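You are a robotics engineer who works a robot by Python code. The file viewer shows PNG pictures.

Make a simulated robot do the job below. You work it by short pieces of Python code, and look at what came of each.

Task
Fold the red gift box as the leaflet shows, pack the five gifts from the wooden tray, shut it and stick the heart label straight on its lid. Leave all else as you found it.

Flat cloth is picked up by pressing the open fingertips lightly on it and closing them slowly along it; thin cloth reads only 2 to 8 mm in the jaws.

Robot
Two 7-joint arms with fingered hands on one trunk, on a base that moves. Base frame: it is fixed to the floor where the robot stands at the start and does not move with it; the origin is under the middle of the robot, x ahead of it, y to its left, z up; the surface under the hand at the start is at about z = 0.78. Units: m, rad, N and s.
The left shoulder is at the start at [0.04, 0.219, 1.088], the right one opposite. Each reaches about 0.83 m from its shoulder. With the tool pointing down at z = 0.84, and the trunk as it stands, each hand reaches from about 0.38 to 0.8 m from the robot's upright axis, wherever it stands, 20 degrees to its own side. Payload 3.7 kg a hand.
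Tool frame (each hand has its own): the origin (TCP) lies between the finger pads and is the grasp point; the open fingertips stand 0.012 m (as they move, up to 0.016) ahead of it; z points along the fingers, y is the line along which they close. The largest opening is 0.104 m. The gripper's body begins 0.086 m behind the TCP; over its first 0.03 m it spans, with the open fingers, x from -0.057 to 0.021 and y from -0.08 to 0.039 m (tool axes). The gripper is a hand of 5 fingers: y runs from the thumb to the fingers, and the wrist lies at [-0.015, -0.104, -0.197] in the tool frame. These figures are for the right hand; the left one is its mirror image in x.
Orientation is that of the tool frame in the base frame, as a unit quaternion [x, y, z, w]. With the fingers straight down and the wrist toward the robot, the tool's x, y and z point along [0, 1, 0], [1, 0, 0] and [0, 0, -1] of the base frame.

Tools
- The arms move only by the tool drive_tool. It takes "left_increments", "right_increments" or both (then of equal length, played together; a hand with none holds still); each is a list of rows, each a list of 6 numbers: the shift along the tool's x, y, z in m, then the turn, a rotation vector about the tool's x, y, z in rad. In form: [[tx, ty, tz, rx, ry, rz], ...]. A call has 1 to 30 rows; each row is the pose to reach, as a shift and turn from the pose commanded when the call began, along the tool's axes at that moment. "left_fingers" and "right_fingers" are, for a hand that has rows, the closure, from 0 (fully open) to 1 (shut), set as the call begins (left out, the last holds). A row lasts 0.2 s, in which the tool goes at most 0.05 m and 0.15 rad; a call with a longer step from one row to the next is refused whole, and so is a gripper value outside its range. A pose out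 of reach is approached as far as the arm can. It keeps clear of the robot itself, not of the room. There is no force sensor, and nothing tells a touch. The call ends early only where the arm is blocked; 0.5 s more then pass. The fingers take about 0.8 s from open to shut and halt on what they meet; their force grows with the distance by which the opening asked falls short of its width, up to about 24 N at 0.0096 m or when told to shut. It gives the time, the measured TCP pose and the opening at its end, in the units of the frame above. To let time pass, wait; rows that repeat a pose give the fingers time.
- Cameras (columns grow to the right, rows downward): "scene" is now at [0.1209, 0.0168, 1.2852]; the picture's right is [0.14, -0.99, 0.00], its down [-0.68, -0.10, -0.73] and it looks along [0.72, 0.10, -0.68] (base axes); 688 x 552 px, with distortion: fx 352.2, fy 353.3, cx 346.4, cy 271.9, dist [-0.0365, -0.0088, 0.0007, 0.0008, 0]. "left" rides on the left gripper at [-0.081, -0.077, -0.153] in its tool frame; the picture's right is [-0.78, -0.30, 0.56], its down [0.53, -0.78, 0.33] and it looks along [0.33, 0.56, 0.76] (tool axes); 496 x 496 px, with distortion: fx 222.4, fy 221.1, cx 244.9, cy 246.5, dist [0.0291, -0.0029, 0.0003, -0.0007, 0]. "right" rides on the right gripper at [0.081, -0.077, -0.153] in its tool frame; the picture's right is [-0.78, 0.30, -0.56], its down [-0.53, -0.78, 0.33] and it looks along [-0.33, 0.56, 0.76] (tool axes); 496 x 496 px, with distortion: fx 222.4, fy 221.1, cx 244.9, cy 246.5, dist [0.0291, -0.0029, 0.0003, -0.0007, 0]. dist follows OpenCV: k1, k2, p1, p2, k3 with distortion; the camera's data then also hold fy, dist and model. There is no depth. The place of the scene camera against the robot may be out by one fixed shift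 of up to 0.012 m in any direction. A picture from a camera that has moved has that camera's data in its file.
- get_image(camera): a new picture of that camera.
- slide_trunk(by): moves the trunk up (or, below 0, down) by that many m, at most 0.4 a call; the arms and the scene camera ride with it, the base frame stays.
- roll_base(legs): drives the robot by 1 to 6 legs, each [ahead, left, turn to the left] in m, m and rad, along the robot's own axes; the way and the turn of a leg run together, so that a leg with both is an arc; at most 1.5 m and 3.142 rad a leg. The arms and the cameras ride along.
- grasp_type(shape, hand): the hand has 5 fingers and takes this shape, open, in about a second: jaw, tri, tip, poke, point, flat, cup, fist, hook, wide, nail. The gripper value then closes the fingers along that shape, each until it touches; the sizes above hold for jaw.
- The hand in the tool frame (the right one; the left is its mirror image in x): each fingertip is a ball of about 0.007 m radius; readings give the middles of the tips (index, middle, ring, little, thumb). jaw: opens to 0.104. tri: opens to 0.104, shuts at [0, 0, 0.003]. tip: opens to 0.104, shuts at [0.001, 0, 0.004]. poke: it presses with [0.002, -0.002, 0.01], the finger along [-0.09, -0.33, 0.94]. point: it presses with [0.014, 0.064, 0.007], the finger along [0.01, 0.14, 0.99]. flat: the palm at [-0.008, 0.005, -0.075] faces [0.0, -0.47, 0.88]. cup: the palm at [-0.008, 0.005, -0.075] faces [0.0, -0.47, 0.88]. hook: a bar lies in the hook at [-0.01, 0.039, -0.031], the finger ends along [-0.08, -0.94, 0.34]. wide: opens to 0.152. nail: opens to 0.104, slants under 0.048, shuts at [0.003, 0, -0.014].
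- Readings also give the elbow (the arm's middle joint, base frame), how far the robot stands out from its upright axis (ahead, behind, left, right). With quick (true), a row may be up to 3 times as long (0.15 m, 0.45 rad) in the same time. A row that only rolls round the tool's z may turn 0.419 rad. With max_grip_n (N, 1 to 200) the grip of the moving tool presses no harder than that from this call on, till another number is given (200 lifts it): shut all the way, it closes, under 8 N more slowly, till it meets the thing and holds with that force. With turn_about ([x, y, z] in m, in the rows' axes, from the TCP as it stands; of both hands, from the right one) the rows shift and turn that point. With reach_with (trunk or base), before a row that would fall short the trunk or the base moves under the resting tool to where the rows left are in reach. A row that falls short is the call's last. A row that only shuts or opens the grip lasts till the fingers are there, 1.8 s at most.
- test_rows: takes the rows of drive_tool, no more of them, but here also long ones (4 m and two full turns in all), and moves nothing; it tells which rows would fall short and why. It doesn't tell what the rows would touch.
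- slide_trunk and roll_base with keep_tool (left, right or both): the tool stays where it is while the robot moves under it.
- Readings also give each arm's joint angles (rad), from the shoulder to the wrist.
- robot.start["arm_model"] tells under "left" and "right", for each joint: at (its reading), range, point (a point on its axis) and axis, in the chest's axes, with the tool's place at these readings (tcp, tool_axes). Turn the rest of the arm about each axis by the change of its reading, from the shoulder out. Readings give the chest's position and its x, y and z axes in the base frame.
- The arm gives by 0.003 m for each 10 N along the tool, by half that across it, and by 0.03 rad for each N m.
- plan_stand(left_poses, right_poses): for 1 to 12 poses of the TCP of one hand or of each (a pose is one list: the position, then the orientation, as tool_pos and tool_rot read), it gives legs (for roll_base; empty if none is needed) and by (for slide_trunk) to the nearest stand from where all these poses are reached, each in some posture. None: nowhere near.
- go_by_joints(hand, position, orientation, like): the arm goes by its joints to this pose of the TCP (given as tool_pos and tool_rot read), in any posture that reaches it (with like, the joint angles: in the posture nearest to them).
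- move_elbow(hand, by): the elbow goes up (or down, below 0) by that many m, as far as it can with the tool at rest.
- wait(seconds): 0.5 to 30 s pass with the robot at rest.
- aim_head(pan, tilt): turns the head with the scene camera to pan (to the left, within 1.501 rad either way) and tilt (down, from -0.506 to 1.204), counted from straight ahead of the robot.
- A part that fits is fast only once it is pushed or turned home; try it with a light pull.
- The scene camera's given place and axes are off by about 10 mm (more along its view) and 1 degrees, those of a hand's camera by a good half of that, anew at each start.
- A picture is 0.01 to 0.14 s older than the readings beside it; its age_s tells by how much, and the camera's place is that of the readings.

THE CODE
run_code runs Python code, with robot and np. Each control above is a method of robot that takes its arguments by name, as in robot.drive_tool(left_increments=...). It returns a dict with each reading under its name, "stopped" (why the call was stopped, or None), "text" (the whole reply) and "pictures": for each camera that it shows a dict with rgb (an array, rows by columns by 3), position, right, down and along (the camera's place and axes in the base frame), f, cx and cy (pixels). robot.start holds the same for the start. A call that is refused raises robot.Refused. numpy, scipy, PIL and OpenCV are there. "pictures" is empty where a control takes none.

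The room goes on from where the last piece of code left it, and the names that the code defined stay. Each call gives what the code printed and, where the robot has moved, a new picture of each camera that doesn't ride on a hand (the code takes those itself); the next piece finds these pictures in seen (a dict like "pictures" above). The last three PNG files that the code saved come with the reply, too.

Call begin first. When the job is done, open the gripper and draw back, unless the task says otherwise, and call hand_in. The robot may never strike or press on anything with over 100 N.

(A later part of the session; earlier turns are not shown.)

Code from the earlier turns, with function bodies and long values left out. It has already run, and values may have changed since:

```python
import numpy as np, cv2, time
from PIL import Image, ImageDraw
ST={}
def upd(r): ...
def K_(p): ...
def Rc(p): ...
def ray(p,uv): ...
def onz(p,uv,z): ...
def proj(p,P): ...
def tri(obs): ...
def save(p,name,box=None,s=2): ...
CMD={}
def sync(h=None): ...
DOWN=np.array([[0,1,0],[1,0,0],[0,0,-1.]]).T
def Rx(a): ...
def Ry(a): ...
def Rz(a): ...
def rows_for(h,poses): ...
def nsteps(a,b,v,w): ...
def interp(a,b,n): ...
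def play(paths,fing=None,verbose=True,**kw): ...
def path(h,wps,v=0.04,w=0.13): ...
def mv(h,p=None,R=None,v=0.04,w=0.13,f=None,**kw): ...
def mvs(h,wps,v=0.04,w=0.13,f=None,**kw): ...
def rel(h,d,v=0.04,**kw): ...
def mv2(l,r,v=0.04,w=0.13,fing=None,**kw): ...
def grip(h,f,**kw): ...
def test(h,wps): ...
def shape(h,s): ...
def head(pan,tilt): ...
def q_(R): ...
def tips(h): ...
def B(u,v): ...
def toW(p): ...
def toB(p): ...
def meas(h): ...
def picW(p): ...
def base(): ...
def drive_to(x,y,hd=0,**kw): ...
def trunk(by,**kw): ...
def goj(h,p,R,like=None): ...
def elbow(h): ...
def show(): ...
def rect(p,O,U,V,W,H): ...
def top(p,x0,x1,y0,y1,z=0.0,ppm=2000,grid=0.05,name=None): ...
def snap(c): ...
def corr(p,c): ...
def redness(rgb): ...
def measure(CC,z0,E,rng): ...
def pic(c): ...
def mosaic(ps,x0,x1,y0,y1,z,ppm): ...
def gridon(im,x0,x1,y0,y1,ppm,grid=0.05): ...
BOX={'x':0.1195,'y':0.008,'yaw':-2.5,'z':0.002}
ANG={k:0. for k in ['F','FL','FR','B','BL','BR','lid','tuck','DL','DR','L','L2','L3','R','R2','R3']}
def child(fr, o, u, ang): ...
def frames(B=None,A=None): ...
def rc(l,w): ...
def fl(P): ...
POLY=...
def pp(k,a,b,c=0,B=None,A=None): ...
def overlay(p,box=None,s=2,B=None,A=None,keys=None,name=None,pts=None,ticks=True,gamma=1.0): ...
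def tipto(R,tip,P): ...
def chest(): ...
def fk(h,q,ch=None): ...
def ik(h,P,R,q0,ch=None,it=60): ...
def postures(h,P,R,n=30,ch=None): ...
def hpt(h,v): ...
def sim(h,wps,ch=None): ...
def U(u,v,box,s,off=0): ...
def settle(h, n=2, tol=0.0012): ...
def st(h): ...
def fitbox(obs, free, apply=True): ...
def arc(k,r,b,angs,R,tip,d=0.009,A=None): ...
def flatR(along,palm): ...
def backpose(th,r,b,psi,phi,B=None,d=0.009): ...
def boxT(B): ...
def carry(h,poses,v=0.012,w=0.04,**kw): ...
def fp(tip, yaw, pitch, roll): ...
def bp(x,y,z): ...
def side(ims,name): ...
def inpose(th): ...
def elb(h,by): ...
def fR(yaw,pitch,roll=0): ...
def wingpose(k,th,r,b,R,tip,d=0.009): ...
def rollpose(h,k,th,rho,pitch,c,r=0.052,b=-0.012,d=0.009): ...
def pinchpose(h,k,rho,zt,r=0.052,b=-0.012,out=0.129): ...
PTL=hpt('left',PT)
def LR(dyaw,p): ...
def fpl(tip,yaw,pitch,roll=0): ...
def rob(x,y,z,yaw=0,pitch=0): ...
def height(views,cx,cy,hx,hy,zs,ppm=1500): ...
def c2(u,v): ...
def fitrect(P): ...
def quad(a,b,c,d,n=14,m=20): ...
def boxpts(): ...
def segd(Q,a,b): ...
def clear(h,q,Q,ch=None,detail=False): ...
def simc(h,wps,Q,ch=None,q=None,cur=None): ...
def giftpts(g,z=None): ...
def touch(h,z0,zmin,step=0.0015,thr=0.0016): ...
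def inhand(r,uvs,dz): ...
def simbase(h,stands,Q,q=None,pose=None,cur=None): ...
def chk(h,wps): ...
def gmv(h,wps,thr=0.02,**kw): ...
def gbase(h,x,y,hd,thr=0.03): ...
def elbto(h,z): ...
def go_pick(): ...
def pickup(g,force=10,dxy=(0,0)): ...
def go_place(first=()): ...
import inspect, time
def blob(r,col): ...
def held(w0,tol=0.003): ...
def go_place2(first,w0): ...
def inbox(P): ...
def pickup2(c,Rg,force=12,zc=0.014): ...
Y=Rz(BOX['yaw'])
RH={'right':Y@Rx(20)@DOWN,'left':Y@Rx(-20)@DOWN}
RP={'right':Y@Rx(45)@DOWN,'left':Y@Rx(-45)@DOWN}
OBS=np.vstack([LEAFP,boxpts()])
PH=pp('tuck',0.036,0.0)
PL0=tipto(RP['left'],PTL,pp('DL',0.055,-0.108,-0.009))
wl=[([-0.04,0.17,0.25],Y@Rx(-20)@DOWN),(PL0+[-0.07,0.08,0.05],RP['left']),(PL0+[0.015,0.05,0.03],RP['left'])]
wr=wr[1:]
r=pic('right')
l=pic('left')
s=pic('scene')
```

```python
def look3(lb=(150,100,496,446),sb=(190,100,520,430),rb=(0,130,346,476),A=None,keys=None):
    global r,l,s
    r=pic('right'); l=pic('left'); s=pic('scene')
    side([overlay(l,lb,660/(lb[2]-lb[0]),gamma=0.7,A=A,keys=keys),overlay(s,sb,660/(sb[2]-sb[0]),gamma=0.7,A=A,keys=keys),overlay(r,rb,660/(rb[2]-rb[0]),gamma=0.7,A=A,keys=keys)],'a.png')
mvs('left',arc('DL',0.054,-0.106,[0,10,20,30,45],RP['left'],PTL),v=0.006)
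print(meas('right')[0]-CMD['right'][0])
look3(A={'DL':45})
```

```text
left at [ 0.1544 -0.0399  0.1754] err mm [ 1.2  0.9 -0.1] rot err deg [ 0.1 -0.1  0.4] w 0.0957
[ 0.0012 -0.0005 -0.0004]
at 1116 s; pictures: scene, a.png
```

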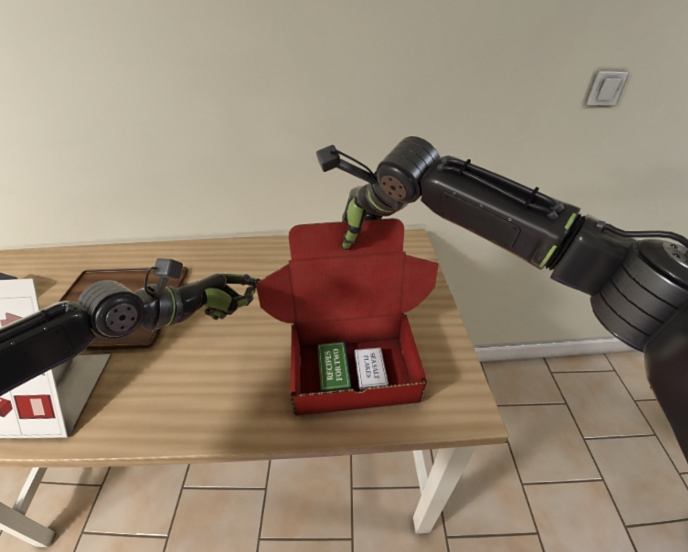

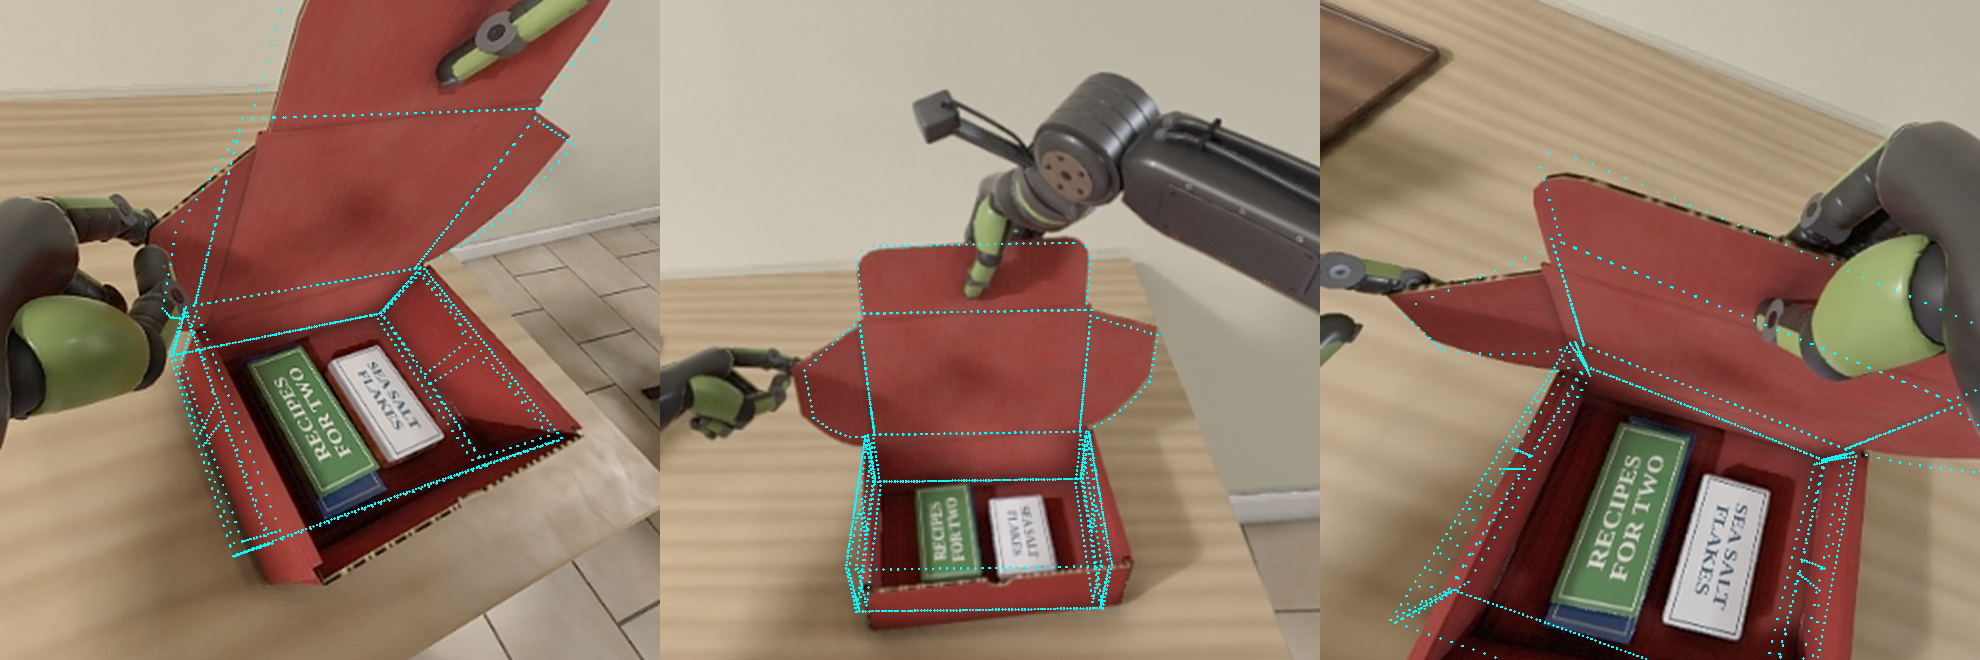

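```python
from scipy.optimize import minimize
def classes(p):
    im=cv2.GaussianBlur(p['rgb'].astype(np.float32),(0,0),0.6); R_,G_,B_=im[...,0],im[...,1],im[...,2]
    q=R_/(G_+2); red=(q>1.75)&(R_>30)&(B_>0.75*G_-4)
    bg=(q<1.5)&(q>1.0)&(R_>B_*1.1+3)&(G_>55)
    return red,bg
def silh(p,B,A,S=2,keys=None):
    h,w=p['rgb'].shape[:2]; M=np.zeros((h*S,w*S),np.uint8); F=frames(B,A); Rcam=Rc(p); o=np.array(p['position']); K=K_(p); d=p['dist']
    for k in keys or ('base','F','B','L','R','lid','tuck','DL','DR'):
        O,ex,ey,n=F[k]; P=np.array([O+a*ex+b*ey for a,b in POLY[k]]); P=np.vstack([np.linspace(P[i],P[(i+1)%len(P)],5)[:-1] for i in range(len(P))])
        for off in (-0.0013,0.0013):
            c=(P+off*n-o)@Rcam; z=np.maximum(c[:,2],0.01); x=c[:,0]/z; y=c[:,1]/z; r2=np.minimum(x*x+y*y,3.5); f=1+d[0]*r2+d[1]*r2*r2
            uv=np.c_[x*f*K[0,0]+K[0,2],y*f*K[1,1]+K[1,2]]; uv=np.clip(uv,-2000,3000)
            cv2.fillPoly(M,[np.round(((uv+0.5)*S-0.5)*16).astype(np.int32)],255,cv2.LINE_AA,4)
    return cv2.resize(M,(w,h),interpolation=cv2.INTER_AREA).astype(np.float32)/255
def autofit(ps,free,apply=True,it=2,A0=None):
    isB=lambda k:k in ('x','y','z','yaw','pitch','roll'); sc=np.array([0.003 if k in ('x','y','z') else (2 if isB(k) or k in('B','lid','F') else 5) for k in free])
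    AA={**ANG,**(A0 or {})}
    x0=np.array([BOX.get(k,0.) if isB(k) else AA[k] for k in free])
    def mk(x):
        B=dict(BOX);A=dict(AA)
        for k,v in zip(free,x0+x*sc): (B if isB(k) else A)[k]=float(v)
        return B,A
    Ws=[]
    for p in ps:
        red,bg=classes(p); roi=cv2.dilate((silh(p,BOX,AA)>0.5).astype(np.uint8),np.ones((71,71),np.uint8))>0
        Ws.append((bg.astype(np.float32)-red)*roi)
    def cost(x):
        B,A=mk(x); return sum(float((silh(p,B,A)*W).sum()) for p,W in zip(ps,Ws))
    x=np.zeros(len(free))
    for i in range(it):
        sim_=np.vstack([x,x+np.eye(len(x))*(1.5 if i==0 else 0.6)])
        x=minimize(cost,x,method='Nelder-Mead',options=dict(initial_simplex=sim_,xatol=0.03,fatol=1,maxfev=500)).x
    B,A=mk(x); print({k:round(float(v),4) for k,v in zip(free,x0+x*sc)},'cost',round(cost(x)-sum(W[W<0].sum() for W in Ws)))
    if apply: BOX.update(B);ANG.update(A)
def show3(lb=(150,100,496,446),sb=(190,100,520,430),rb=(0,130,346,476),A=None,keys=None,pts=None):
    side([overlay(l,lb,660/(lb[2]-lb[0]),gamma=0.7,A=A,keys=keys,pts=pts),overlay(s,sb,660/(sb[2]-sb[0]),gamma=0.7,A=A,keys=keys,pts=pts),overlay(r,rb,660/(rb[2]-rb[0]),gamma=0.7,A=A,keys=keys,pts=pts)],'a.png')
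def pics():
    global r,l,s
    r=pic('right'); l=pic('left'); s=pic('scene')
t=time.time()
autofit([l,s,r],['x','y','yaw','lid','tuck','DL'],A0={'DL':20}); print(time.time()-t)
show3()
ims=[]
for p in (l,s,r):
    red,bg=classes(p); ims.append(Image.fromarray((np.dstack([red*255,bg*160,bg*160])).astype(np.uint8)))
side(ims,'b.png')
```

```text
{'x': 0.137, 'y': -0.2156, 'yaw': 1.4828, 'lid': -4.9214, 'tuck': -0.1209, 'DL': 17.6328} cost 3933
7.938305616378784
at 1116 s; pictures: a.png, b.png
```

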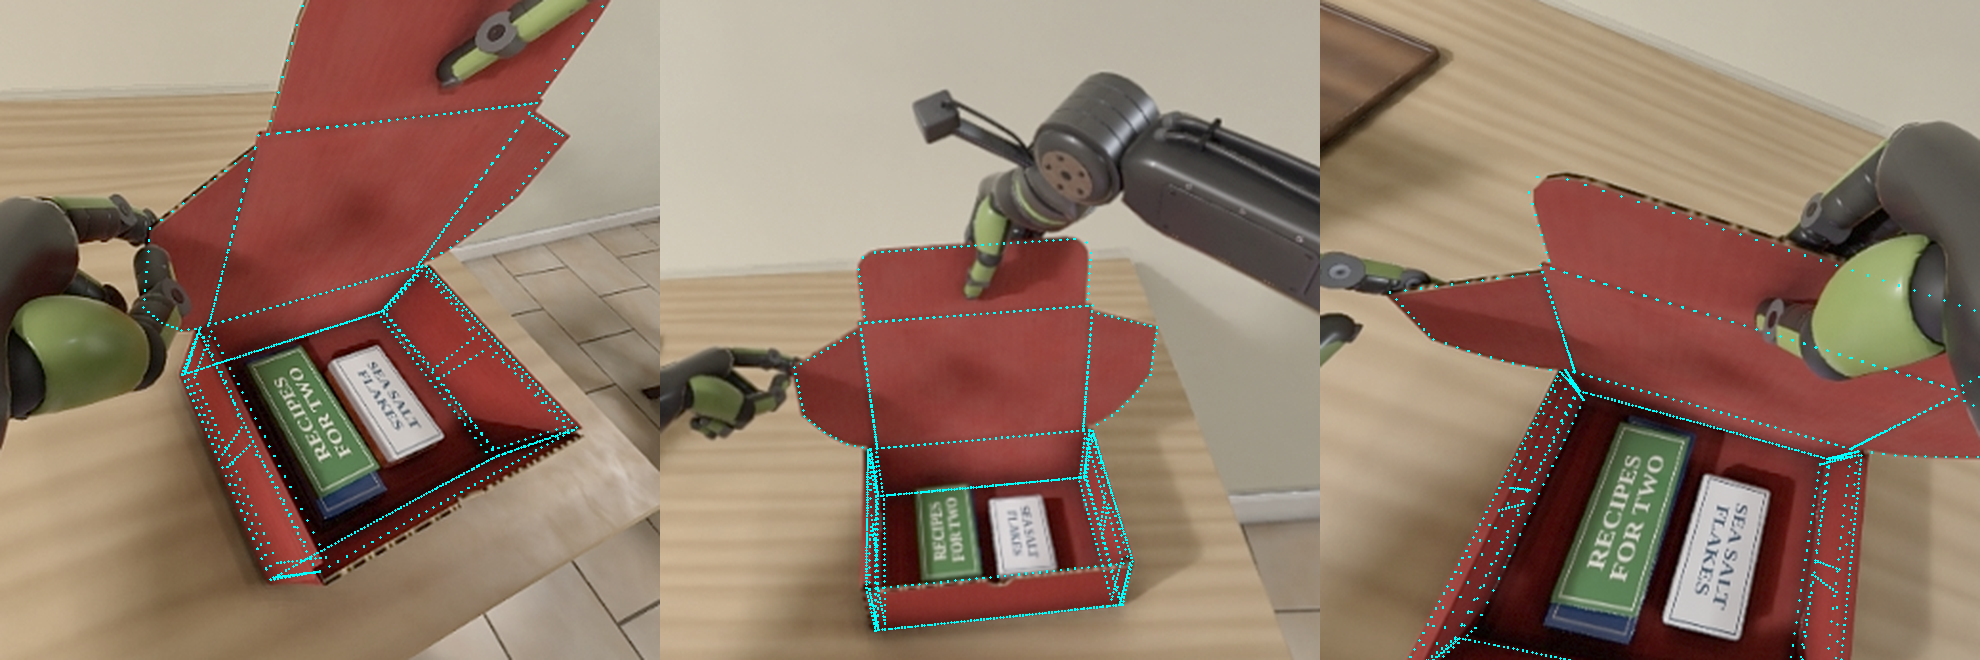

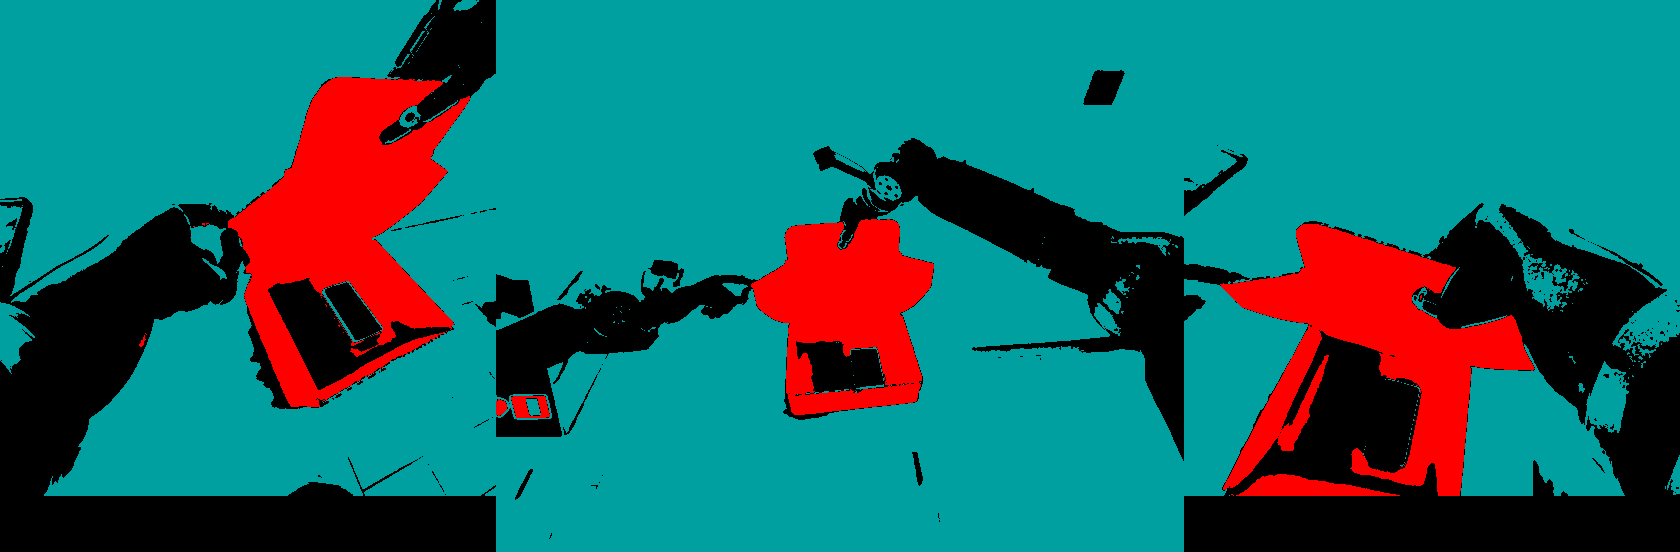

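```python
def loc(k,P):
    O,ex,ey,n=frames()[k]; d=np.array(P)-O; return np.array([d@ex,d@ey,d@n])
print(loc('DL',tips('left')[0]))
mvs('left',arc('DL',0.051,-0.10,[16],RP['left'],PTL),v=0.004)
mvs('left',arc('DL',0.051,-0.10,[25,35,45],RP['left'],PTL),v=0.005)
pics(); autofit([l,s,r],['x','y','yaw','lid','tuck','DL'],A0={'DL':40}); print(loc('DL',tips('left')[0])); show3()
```

```text
[ 0.0523 -0.1073 -0.0049]
left at [ 0.1584 -0.0356  0.1679] err mm [-0.2  3.1  0.8] rot err deg [ 0.  -0.2  0.3] w 0.0
left at [ 0.1362 -0.0467  0.1701] err mm [1.5 1.7 0. ] rot err deg [ 0.1 -0.   0.5] w 0.0962
{'x': 0.1333, 'y': -0.2249, 'yaw': 5.8361, 'lid': -5.9232, 'tuck': -1.3605, 'DL': 22.3533} cost 4329
[ 0.051  -0.1017 -0.0062]
at 1119 s; pictures: scene, a.png
```

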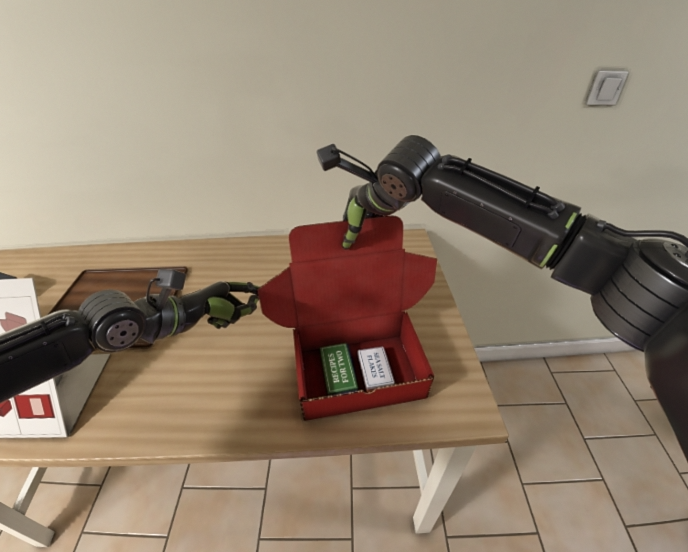

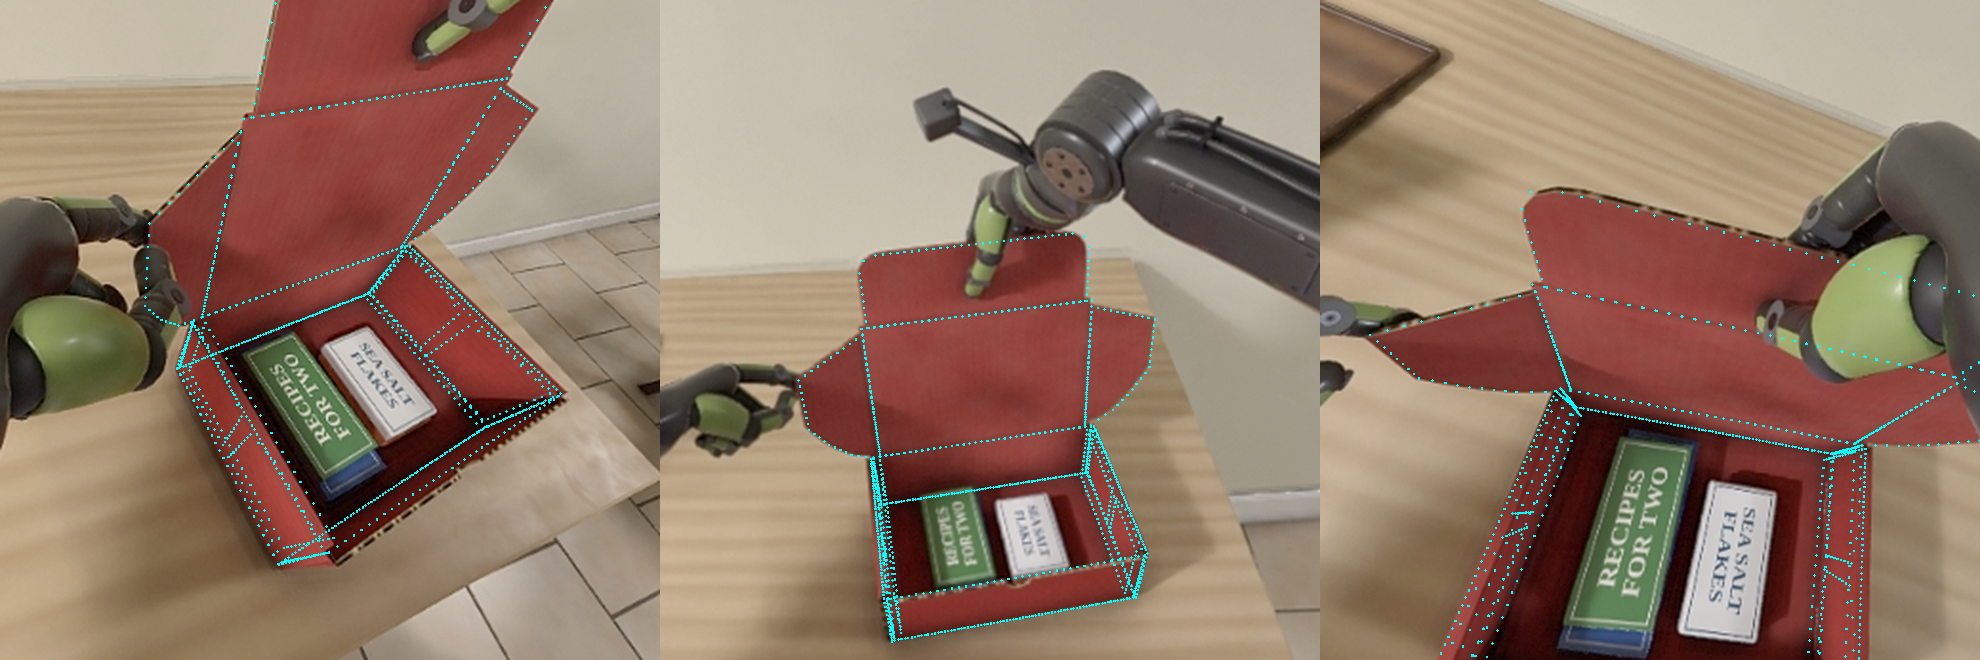

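```python
mvs('left',arc('DL',0.051,-0.10,[10,-10],RP['left'],PTL),v=0.008)
pics(); autofit([l,s,r],['x','y','yaw','lid','tuck','DL'],A0={'DL':8}); print(ST['right_fingertips'])
grip('right',1,max_grip_n=200); upd(robot.wait(seconds=0.6))
mv('right',None,Rz(-5)@RH['right'],w=0.03)
for dz in (0.002,0.004,0.006):
    mv('right',PH-[0,0,dz],None,v=0.002); print(np.array(ST['right_fingertips'])[[0,1,2,4]].ravel())
pics(); autofit([l,s,r],['x','y','yaw','lid','tuck','DL']); print(loc('DL',tips('left')[0]),loc('tuck',tips('right')[4])); show3()
```

```text
left at [ 0.1682 -0.0406  0.166 ] err mm [1.  1.9 2.2] rot err deg [ 0.2 -0.1  0.1] w 0.0962
{'x': 0.1313, 'y': -0.2153, 'yaw': 1.1555, 'lid': -6.4639, 'tuck': -1.0167, 'DL': 7.1869} cost 4910
[[0.0065, 0.0025, 0.004], [-0.0118, 0.003, 0.0033], [-0.0267, 0.0045, 0.0005], [-0.0418, 0.0334, -0.0126], [-0.0007, -0.0101, 0.0031]]
right at [ 0.2433 -0.2105  0.264 ] err mm [ 0.   0.3 -1.3] rot err deg [-0.1  0.2  0.5] w 0.0
right at [ 0.244  -0.2093  0.2648] err mm [ 0.8  1.5 -0.5] rot err deg [0.3 0.  0.5] w 0.0
right at [ 0.2448 -0.2108  0.2639] err mm [ 1.5 -0.   0.6] rot err deg [0.3 0.  0.5] w 0.0
[ 0.0034  0.0019  0.0027 -0.0117  0.0024  0.0032 -0.0275  0.005   0.0005 -0.0008 -0.0108  0.0024]
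right at [ 0.2438 -0.2122  0.2629] err mm [ 0.6 -1.4  1.6] rot err deg [ 0.3 -0.1  0.4] w 0.0
[ 0.0076  0.0018  0.0035 -0.0101  0.0027  0.0043 -0.0279  0.0053 -0.0007  0.0002 -0.0098  0.0026]
right at [ 0.2444 -0.2121  0.2625] err mm [ 1.1 -1.3  3.2] rot err deg [ 0.3 -0.2  0.4] w 0.0
[ 0.0049  0.0029  0.0032 -0.0101  0.0027  0.0043 -0.0276  0.0057 -0.0009 -0.0009 -0.0091  0.0021]
{'x': 0.129, 'y': -0.2108, 'yaw': -1.4755, 'lid': -6.9781, 'tuck': -3.4863, 'DL': 13.5977} cost 4473
[ 0.0491 -0.0984 -0.0119] [0.0316 0.0027 0.0059]
at 1125 s; pictures: scene, a.png
```

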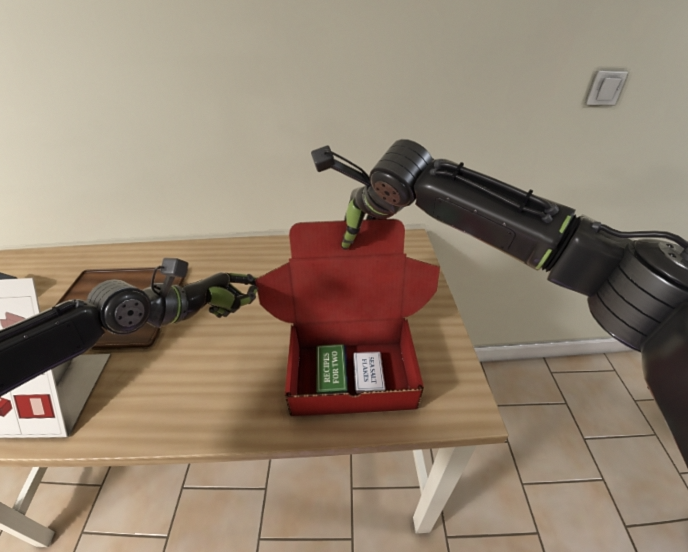

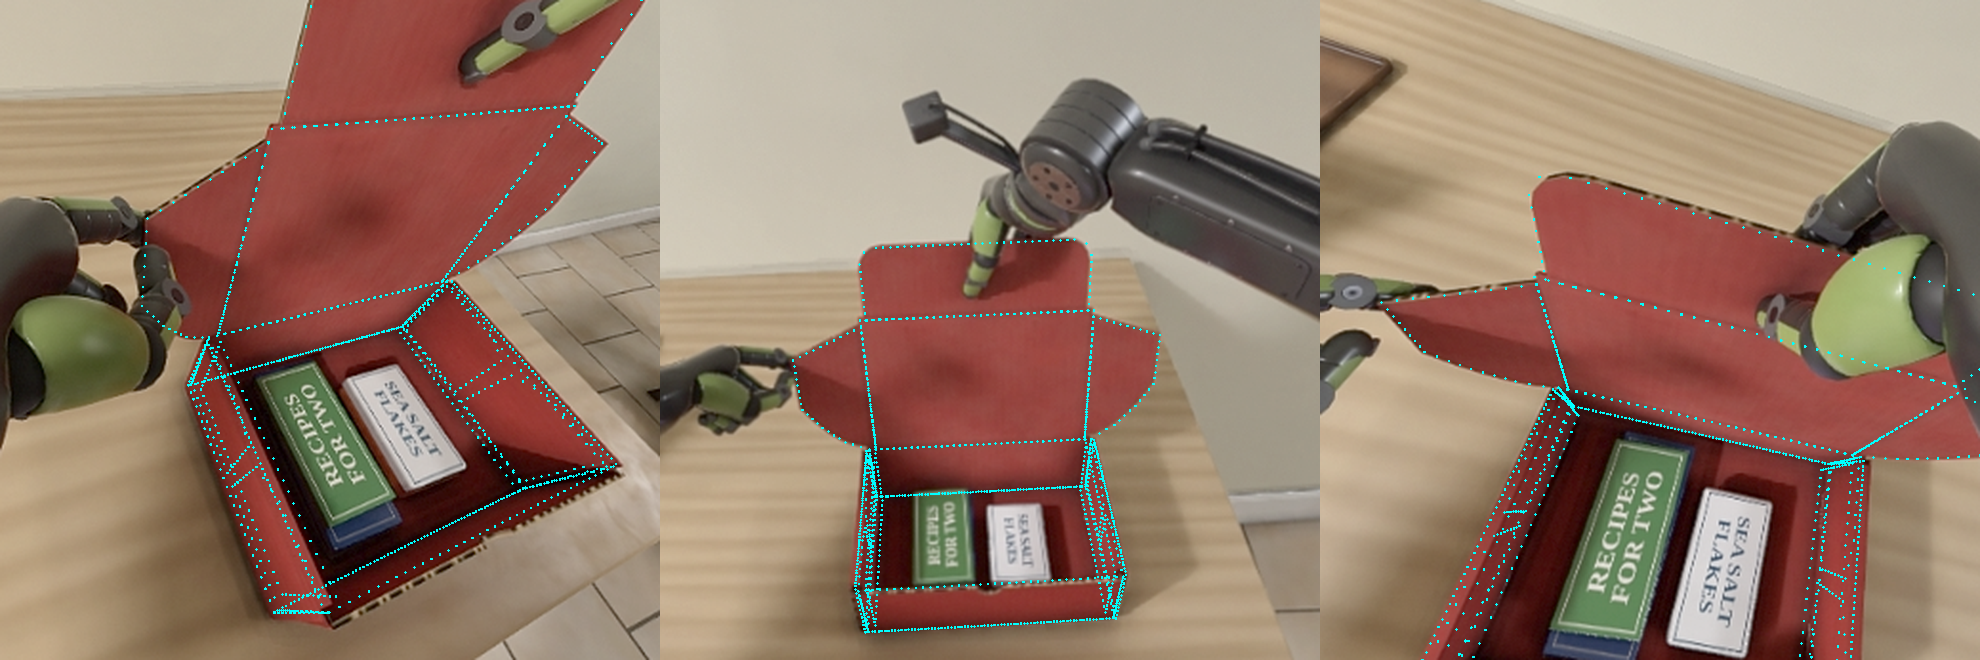

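```python
mv('right',PH,None,v=0.003,verbose=False)
mvs('left',arc('DL',0.051,-0.10,[-8],RP['left'],PTL),v=0.008,verbose=False)
Yb=Rz(BOX['yaw'])
mv('right',pp('tuck',0.034,0.002,A={'lid':-2,'tuck':0}),Yb@Rx(20)@DOWN,v=0.005)
grip('right',0.6); upd(robot.wait(seconds=0.5))
pics(); autofit([l,s,r],['x','y','yaw','lid','tuck','DL'],A0={'lid':-2,'tuck':0,'DL':6})
Yb=Rz(BOX['yaw'])
PH=pp('tuck',0.034,0.06); RHc=Yb@Rx(20)@DOWN
mv('right',PH,RHc,v=0.015); settle('right')
grip('right',1); upd(robot.wait(seconds=0.6))
for dz in (0.003,0.006):
    mv('right',PH-[0,0,dz],None,v=0.002)
pics(); autofit([l,s,r],['x','y','yaw','lid','tuck','DL']); print(loc('DL',tips('left')[0]),loc('tuck',tips('right')[4])); show3()
```

```text
right at [ 0.2252 -0.2129  0.2635] err mm [ 1.7 -1.7  0. ] rot err deg [0.3 0.2 0.3] w 0.0
right at [ 0.2249 -0.212   0.2613] err mm [ 1.4 -0.8 -2.2] rot err deg [ 0.3  0.3 -0.1] w 0.0411
{'x': 0.1308, 'y': -0.2074, 'yaw': -4.7655, 'lid': -0.1373, 'tuck': -1.8888, 'DL': 3.86} cost 4234
right at [ 0.2248 -0.1556  0.2619] err mm [-0.2 -0.5 -1.9] rot err deg [ 0.  -0.2  0.1] w 0.0411
right at [ 0.2248 -0.1551  0.2641] err mm [-0.2 -0.1  0.3] rot err deg [-0.2  0.2  0.1] w 0.0001
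right at [ 0.2244 -0.1546  0.263 ] err mm [-0.6  0.5  2.2] rot err deg [0.1 0.2 0.3] w 0.0001
right at [ 0.2244 -0.1546  0.2627] err mm [-0.6  0.5  4.9] rot err deg [0.1 0.1 0.3] w 0.0001
{'x': 0.1258, 'y': -0.2025, 'yaw': -7.4027, 'lid': 0.0714, 'tuck': -1.1514, 'DL': 1.5147} cost 5242
[ 0.0548 -0.0981 -0.0163] [0.0311 0.0614 0.0065]
at 1137 s; pictures: scene, a.png
```

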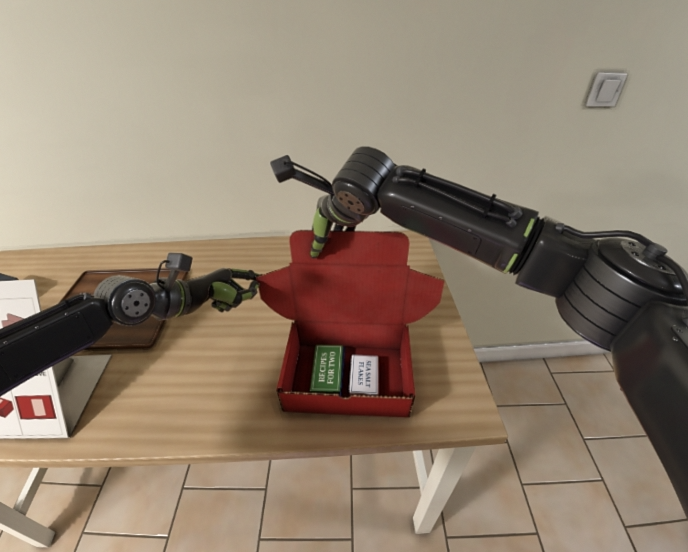

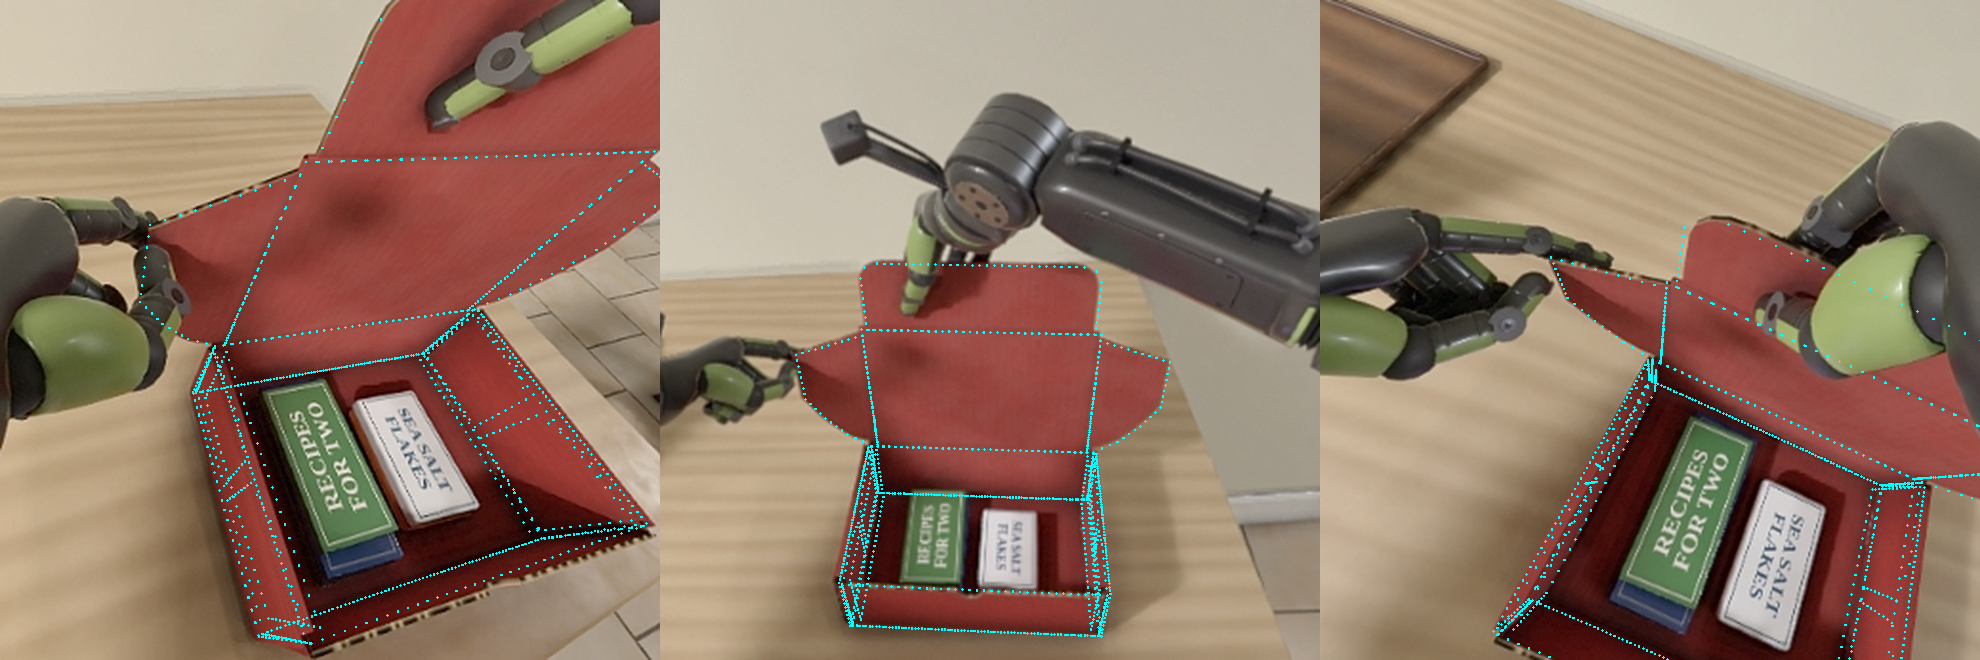

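```python
mvs('left',arc('DL',0.052,-0.10,[0,10,20,30,40,50],RP['left'],PTL,d=0.007),v=0.005)
print(meas('right')[0]-CMD['right'][0])
pics(); autofit([l,s,r],['x','y','yaw','lid','tuck','DL'],A0={'DL':38}); print(loc('DL',tips('left')[0]),loc('tuck',tips('right')[4])); show3()
```

```text
left at [ 0.1318 -0.0461  0.1694] err mm [0.2 2.  1. ] rot err deg [ 0.2 -0.3  0.5] w 0.0959
[0.0003 0.0009 0.0055]
{'x': 0.1271, 'y': -0.203, 'yaw': -7.4451, 'lid': 0.5898, 'tuck': -2.0938, 'DL': 47.239} cost 3862
[ 0.0549 -0.1014 -0.0073] [0.0304 0.0617 0.0057]
at 1140 s; pictures: scene, a.png
```

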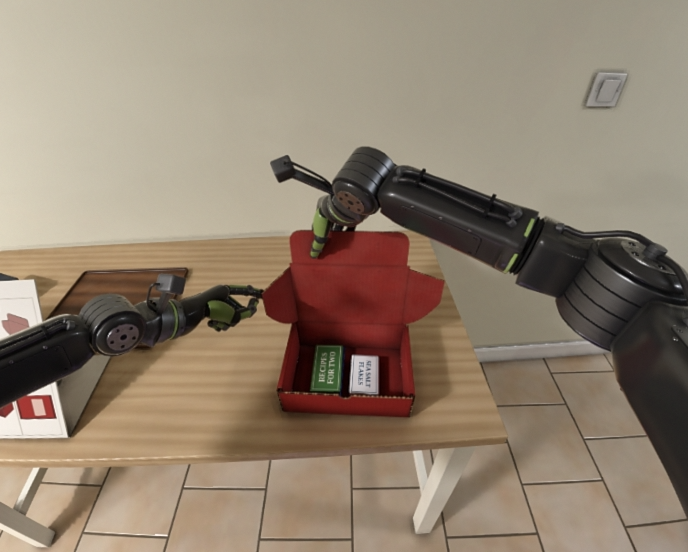

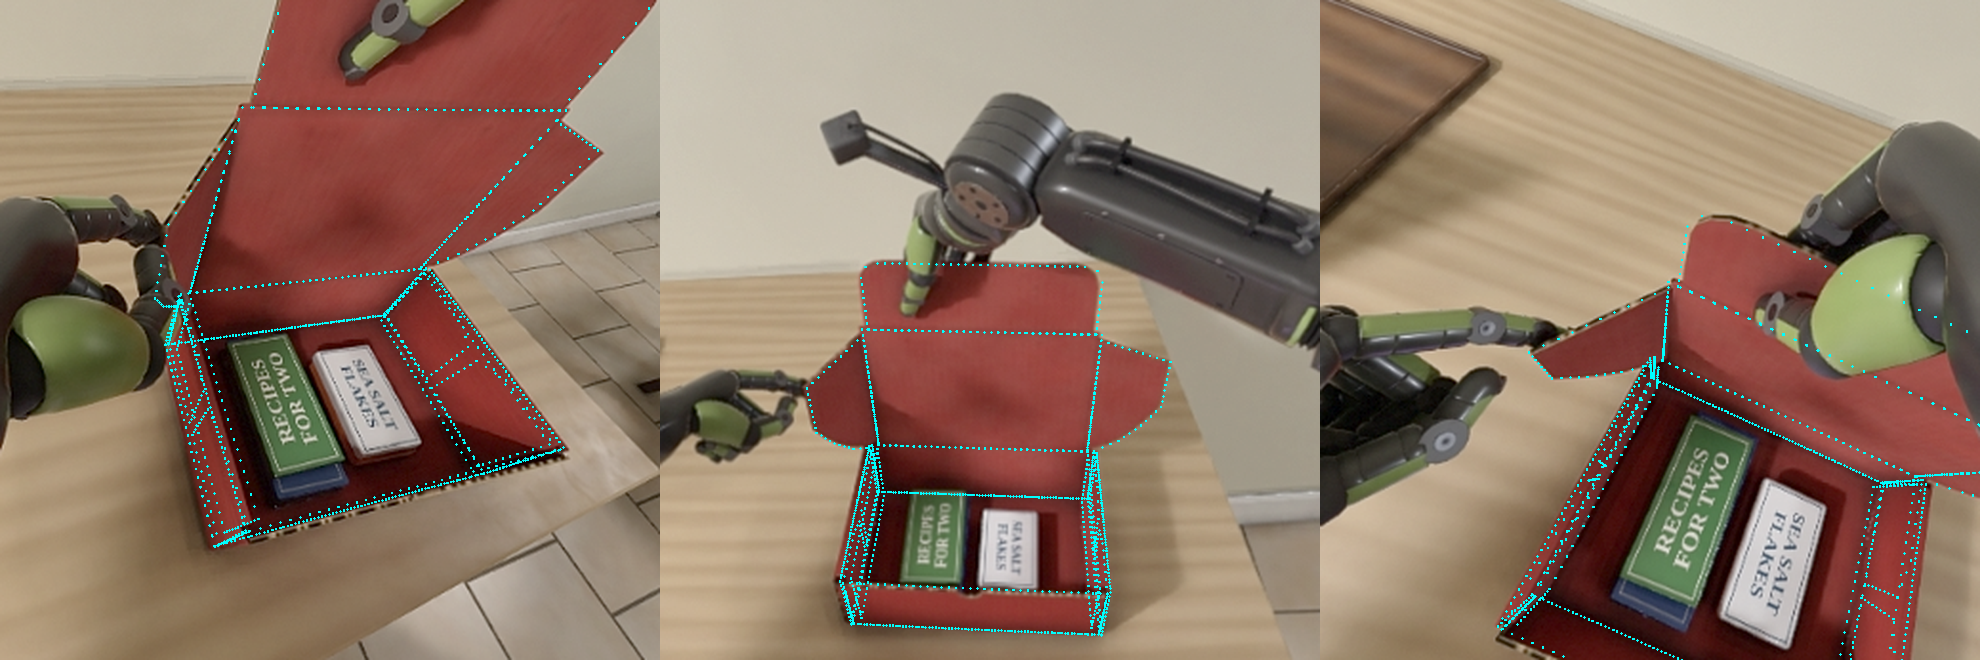

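```python
mvs('left',arc('DL',0.052,-0.10,[60,70,80,90,100,110,118,125],RP['left'],PTL,d=0.007),v=0.006)
pics(); autofit([l,s,r],['x','y','yaw','lid','tuck','DL'],A0={'DL':120}); print(loc('DL',tips('left')[0])); show3()
import shutil; shutil.copy('a.png','b.png')
mvs('left',arc('DL',0.052,-0.10,[110,95,80,65],RP['left'],PTL,d=0.007),v=0.008)
pics(); autofit([l,s,r],['x','y','yaw','lid','tuck','DL'],A0={'DL':85}); print(loc('DL',tips('left')[0])); show3()
```

```text
left at [ 0.1134 -0.1075  0.1694] err mm [0.6 2.  1. ] rot err deg [-0.1 -0.2  0.4] w 0.0
{'x': 0.1273, 'y': -0.2032, 'yaw': -7.2092, 'lid': 0.1927, 'tuck': -1.3861, 'DL': 127.5351} cost 4985
[ 0.051  -0.101  -0.0116]
left at [ 0.1235 -0.0556  0.1684] err mm [ 1.2  2.3 -0.2] rot err deg [ 0.  -0.3  0.1] w 0.0961
{'x': 0.127, 'y': -0.2031, 'yaw': -7.3835, 'lid': 0.489, 'tuck': -2.1976, 'DL': 85.9003} cost 4024
[ 0.0454 -0.101  -0.0274]
at 1146 s; pictures: scene, b.png, a.png
```

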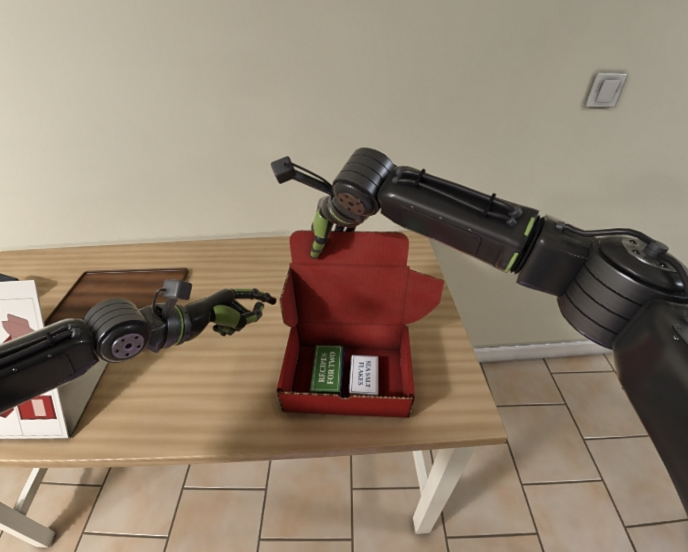

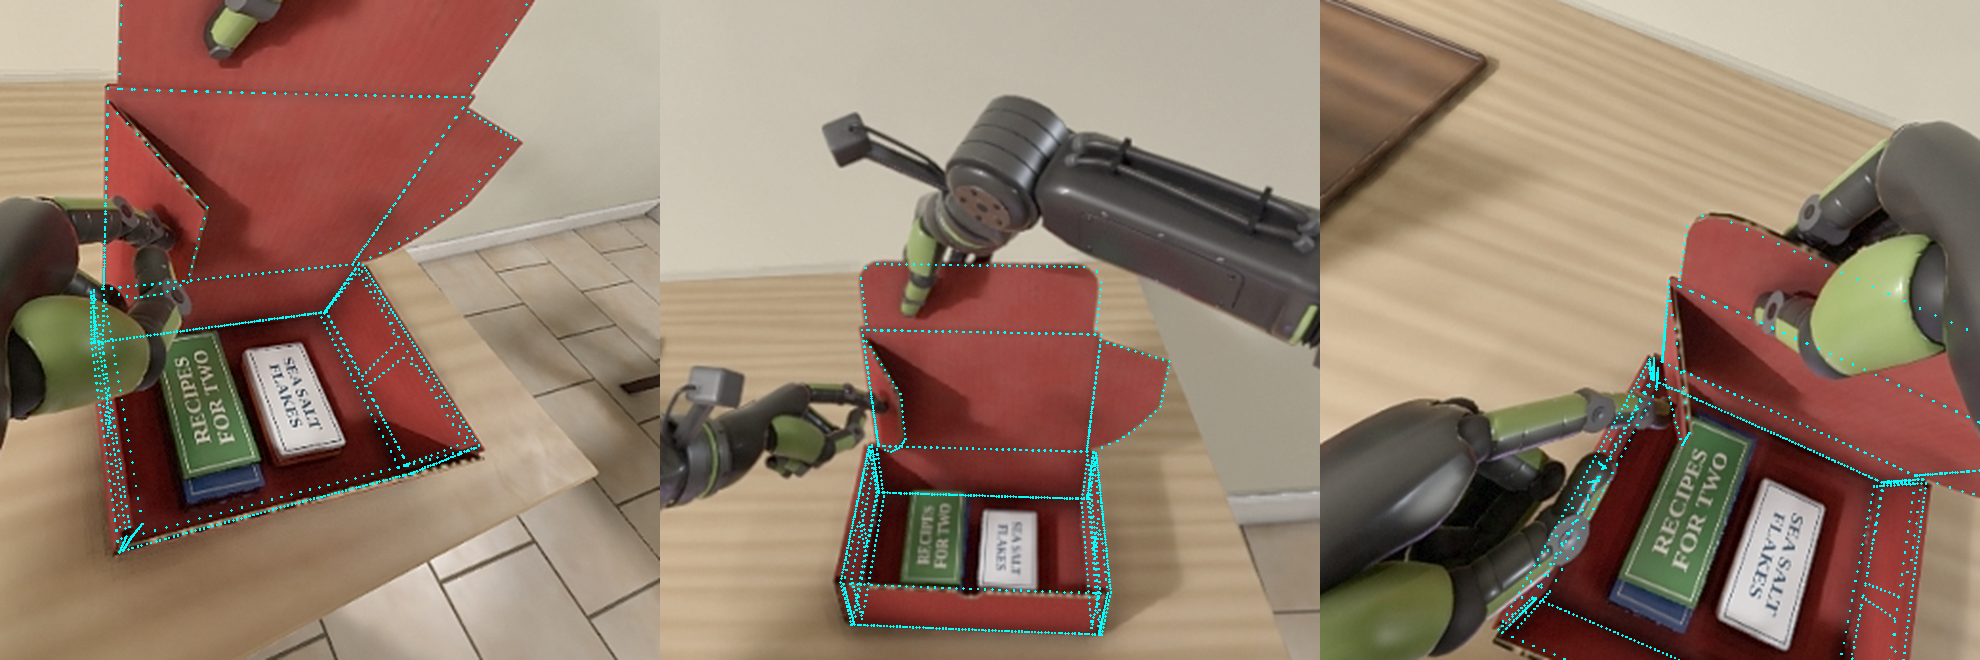

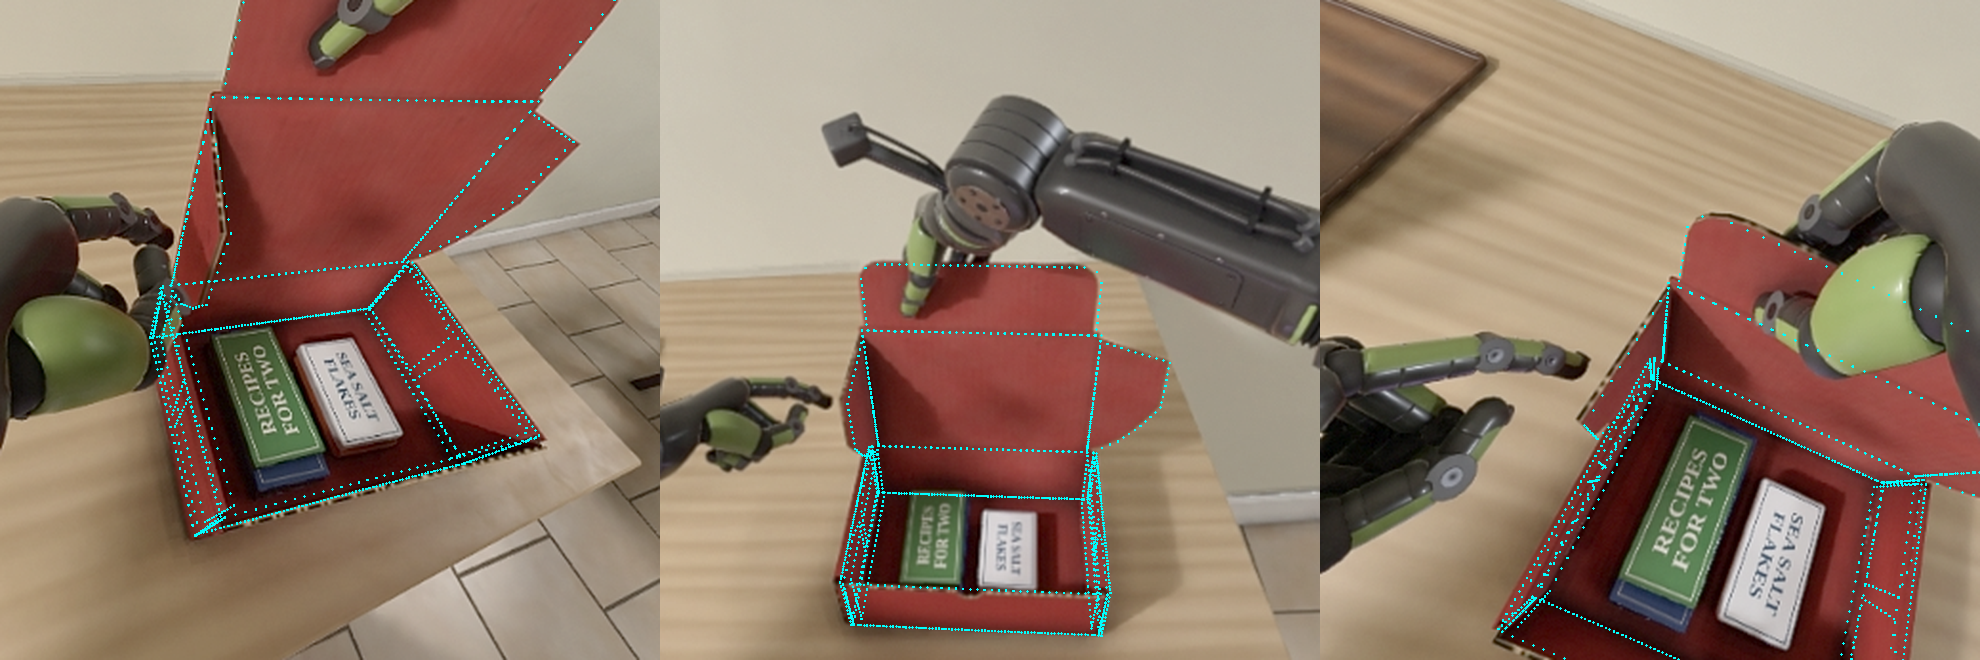

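```python
mvs('left',arc('DL',0.052,-0.10,[80,95,110,120,128,135],RP['left'],PTL,d=0.007),v=0.007)
mvs('left',arc('DL',0.052,-0.10,[125,110,95,80,65],RP['left'],PTL,d=0.007),v=0.008)
pics(); autofit([l,s,r],['x','y','yaw','lid','tuck','DL'],A0={'DL':90}); show3(lb=(180,100,380,300),rb=(80,230,230,380),sb=(250,230,400,380),keys=['DL','L3','L2'])
```

```text
left at [ 0.1188 -0.1151  0.1699] err mm [2.2 2.8 1.6] rot err deg [ 0.2 -0.1  0.6] w 0.0961
left at [ 0.1226 -0.0562  0.1688] err mm [0.7 1.7 0.4] rot err deg [ 0.2 -0.1  0.1] w 0.0
{'x': 0.1271, 'y': -0.2031, 'yaw': -7.3385, 'lid': 0.4063, 'tuck': -1.7777, 'DL': 95.6985} cost 4179
at 1151 s; pictures: scene, a.png
```

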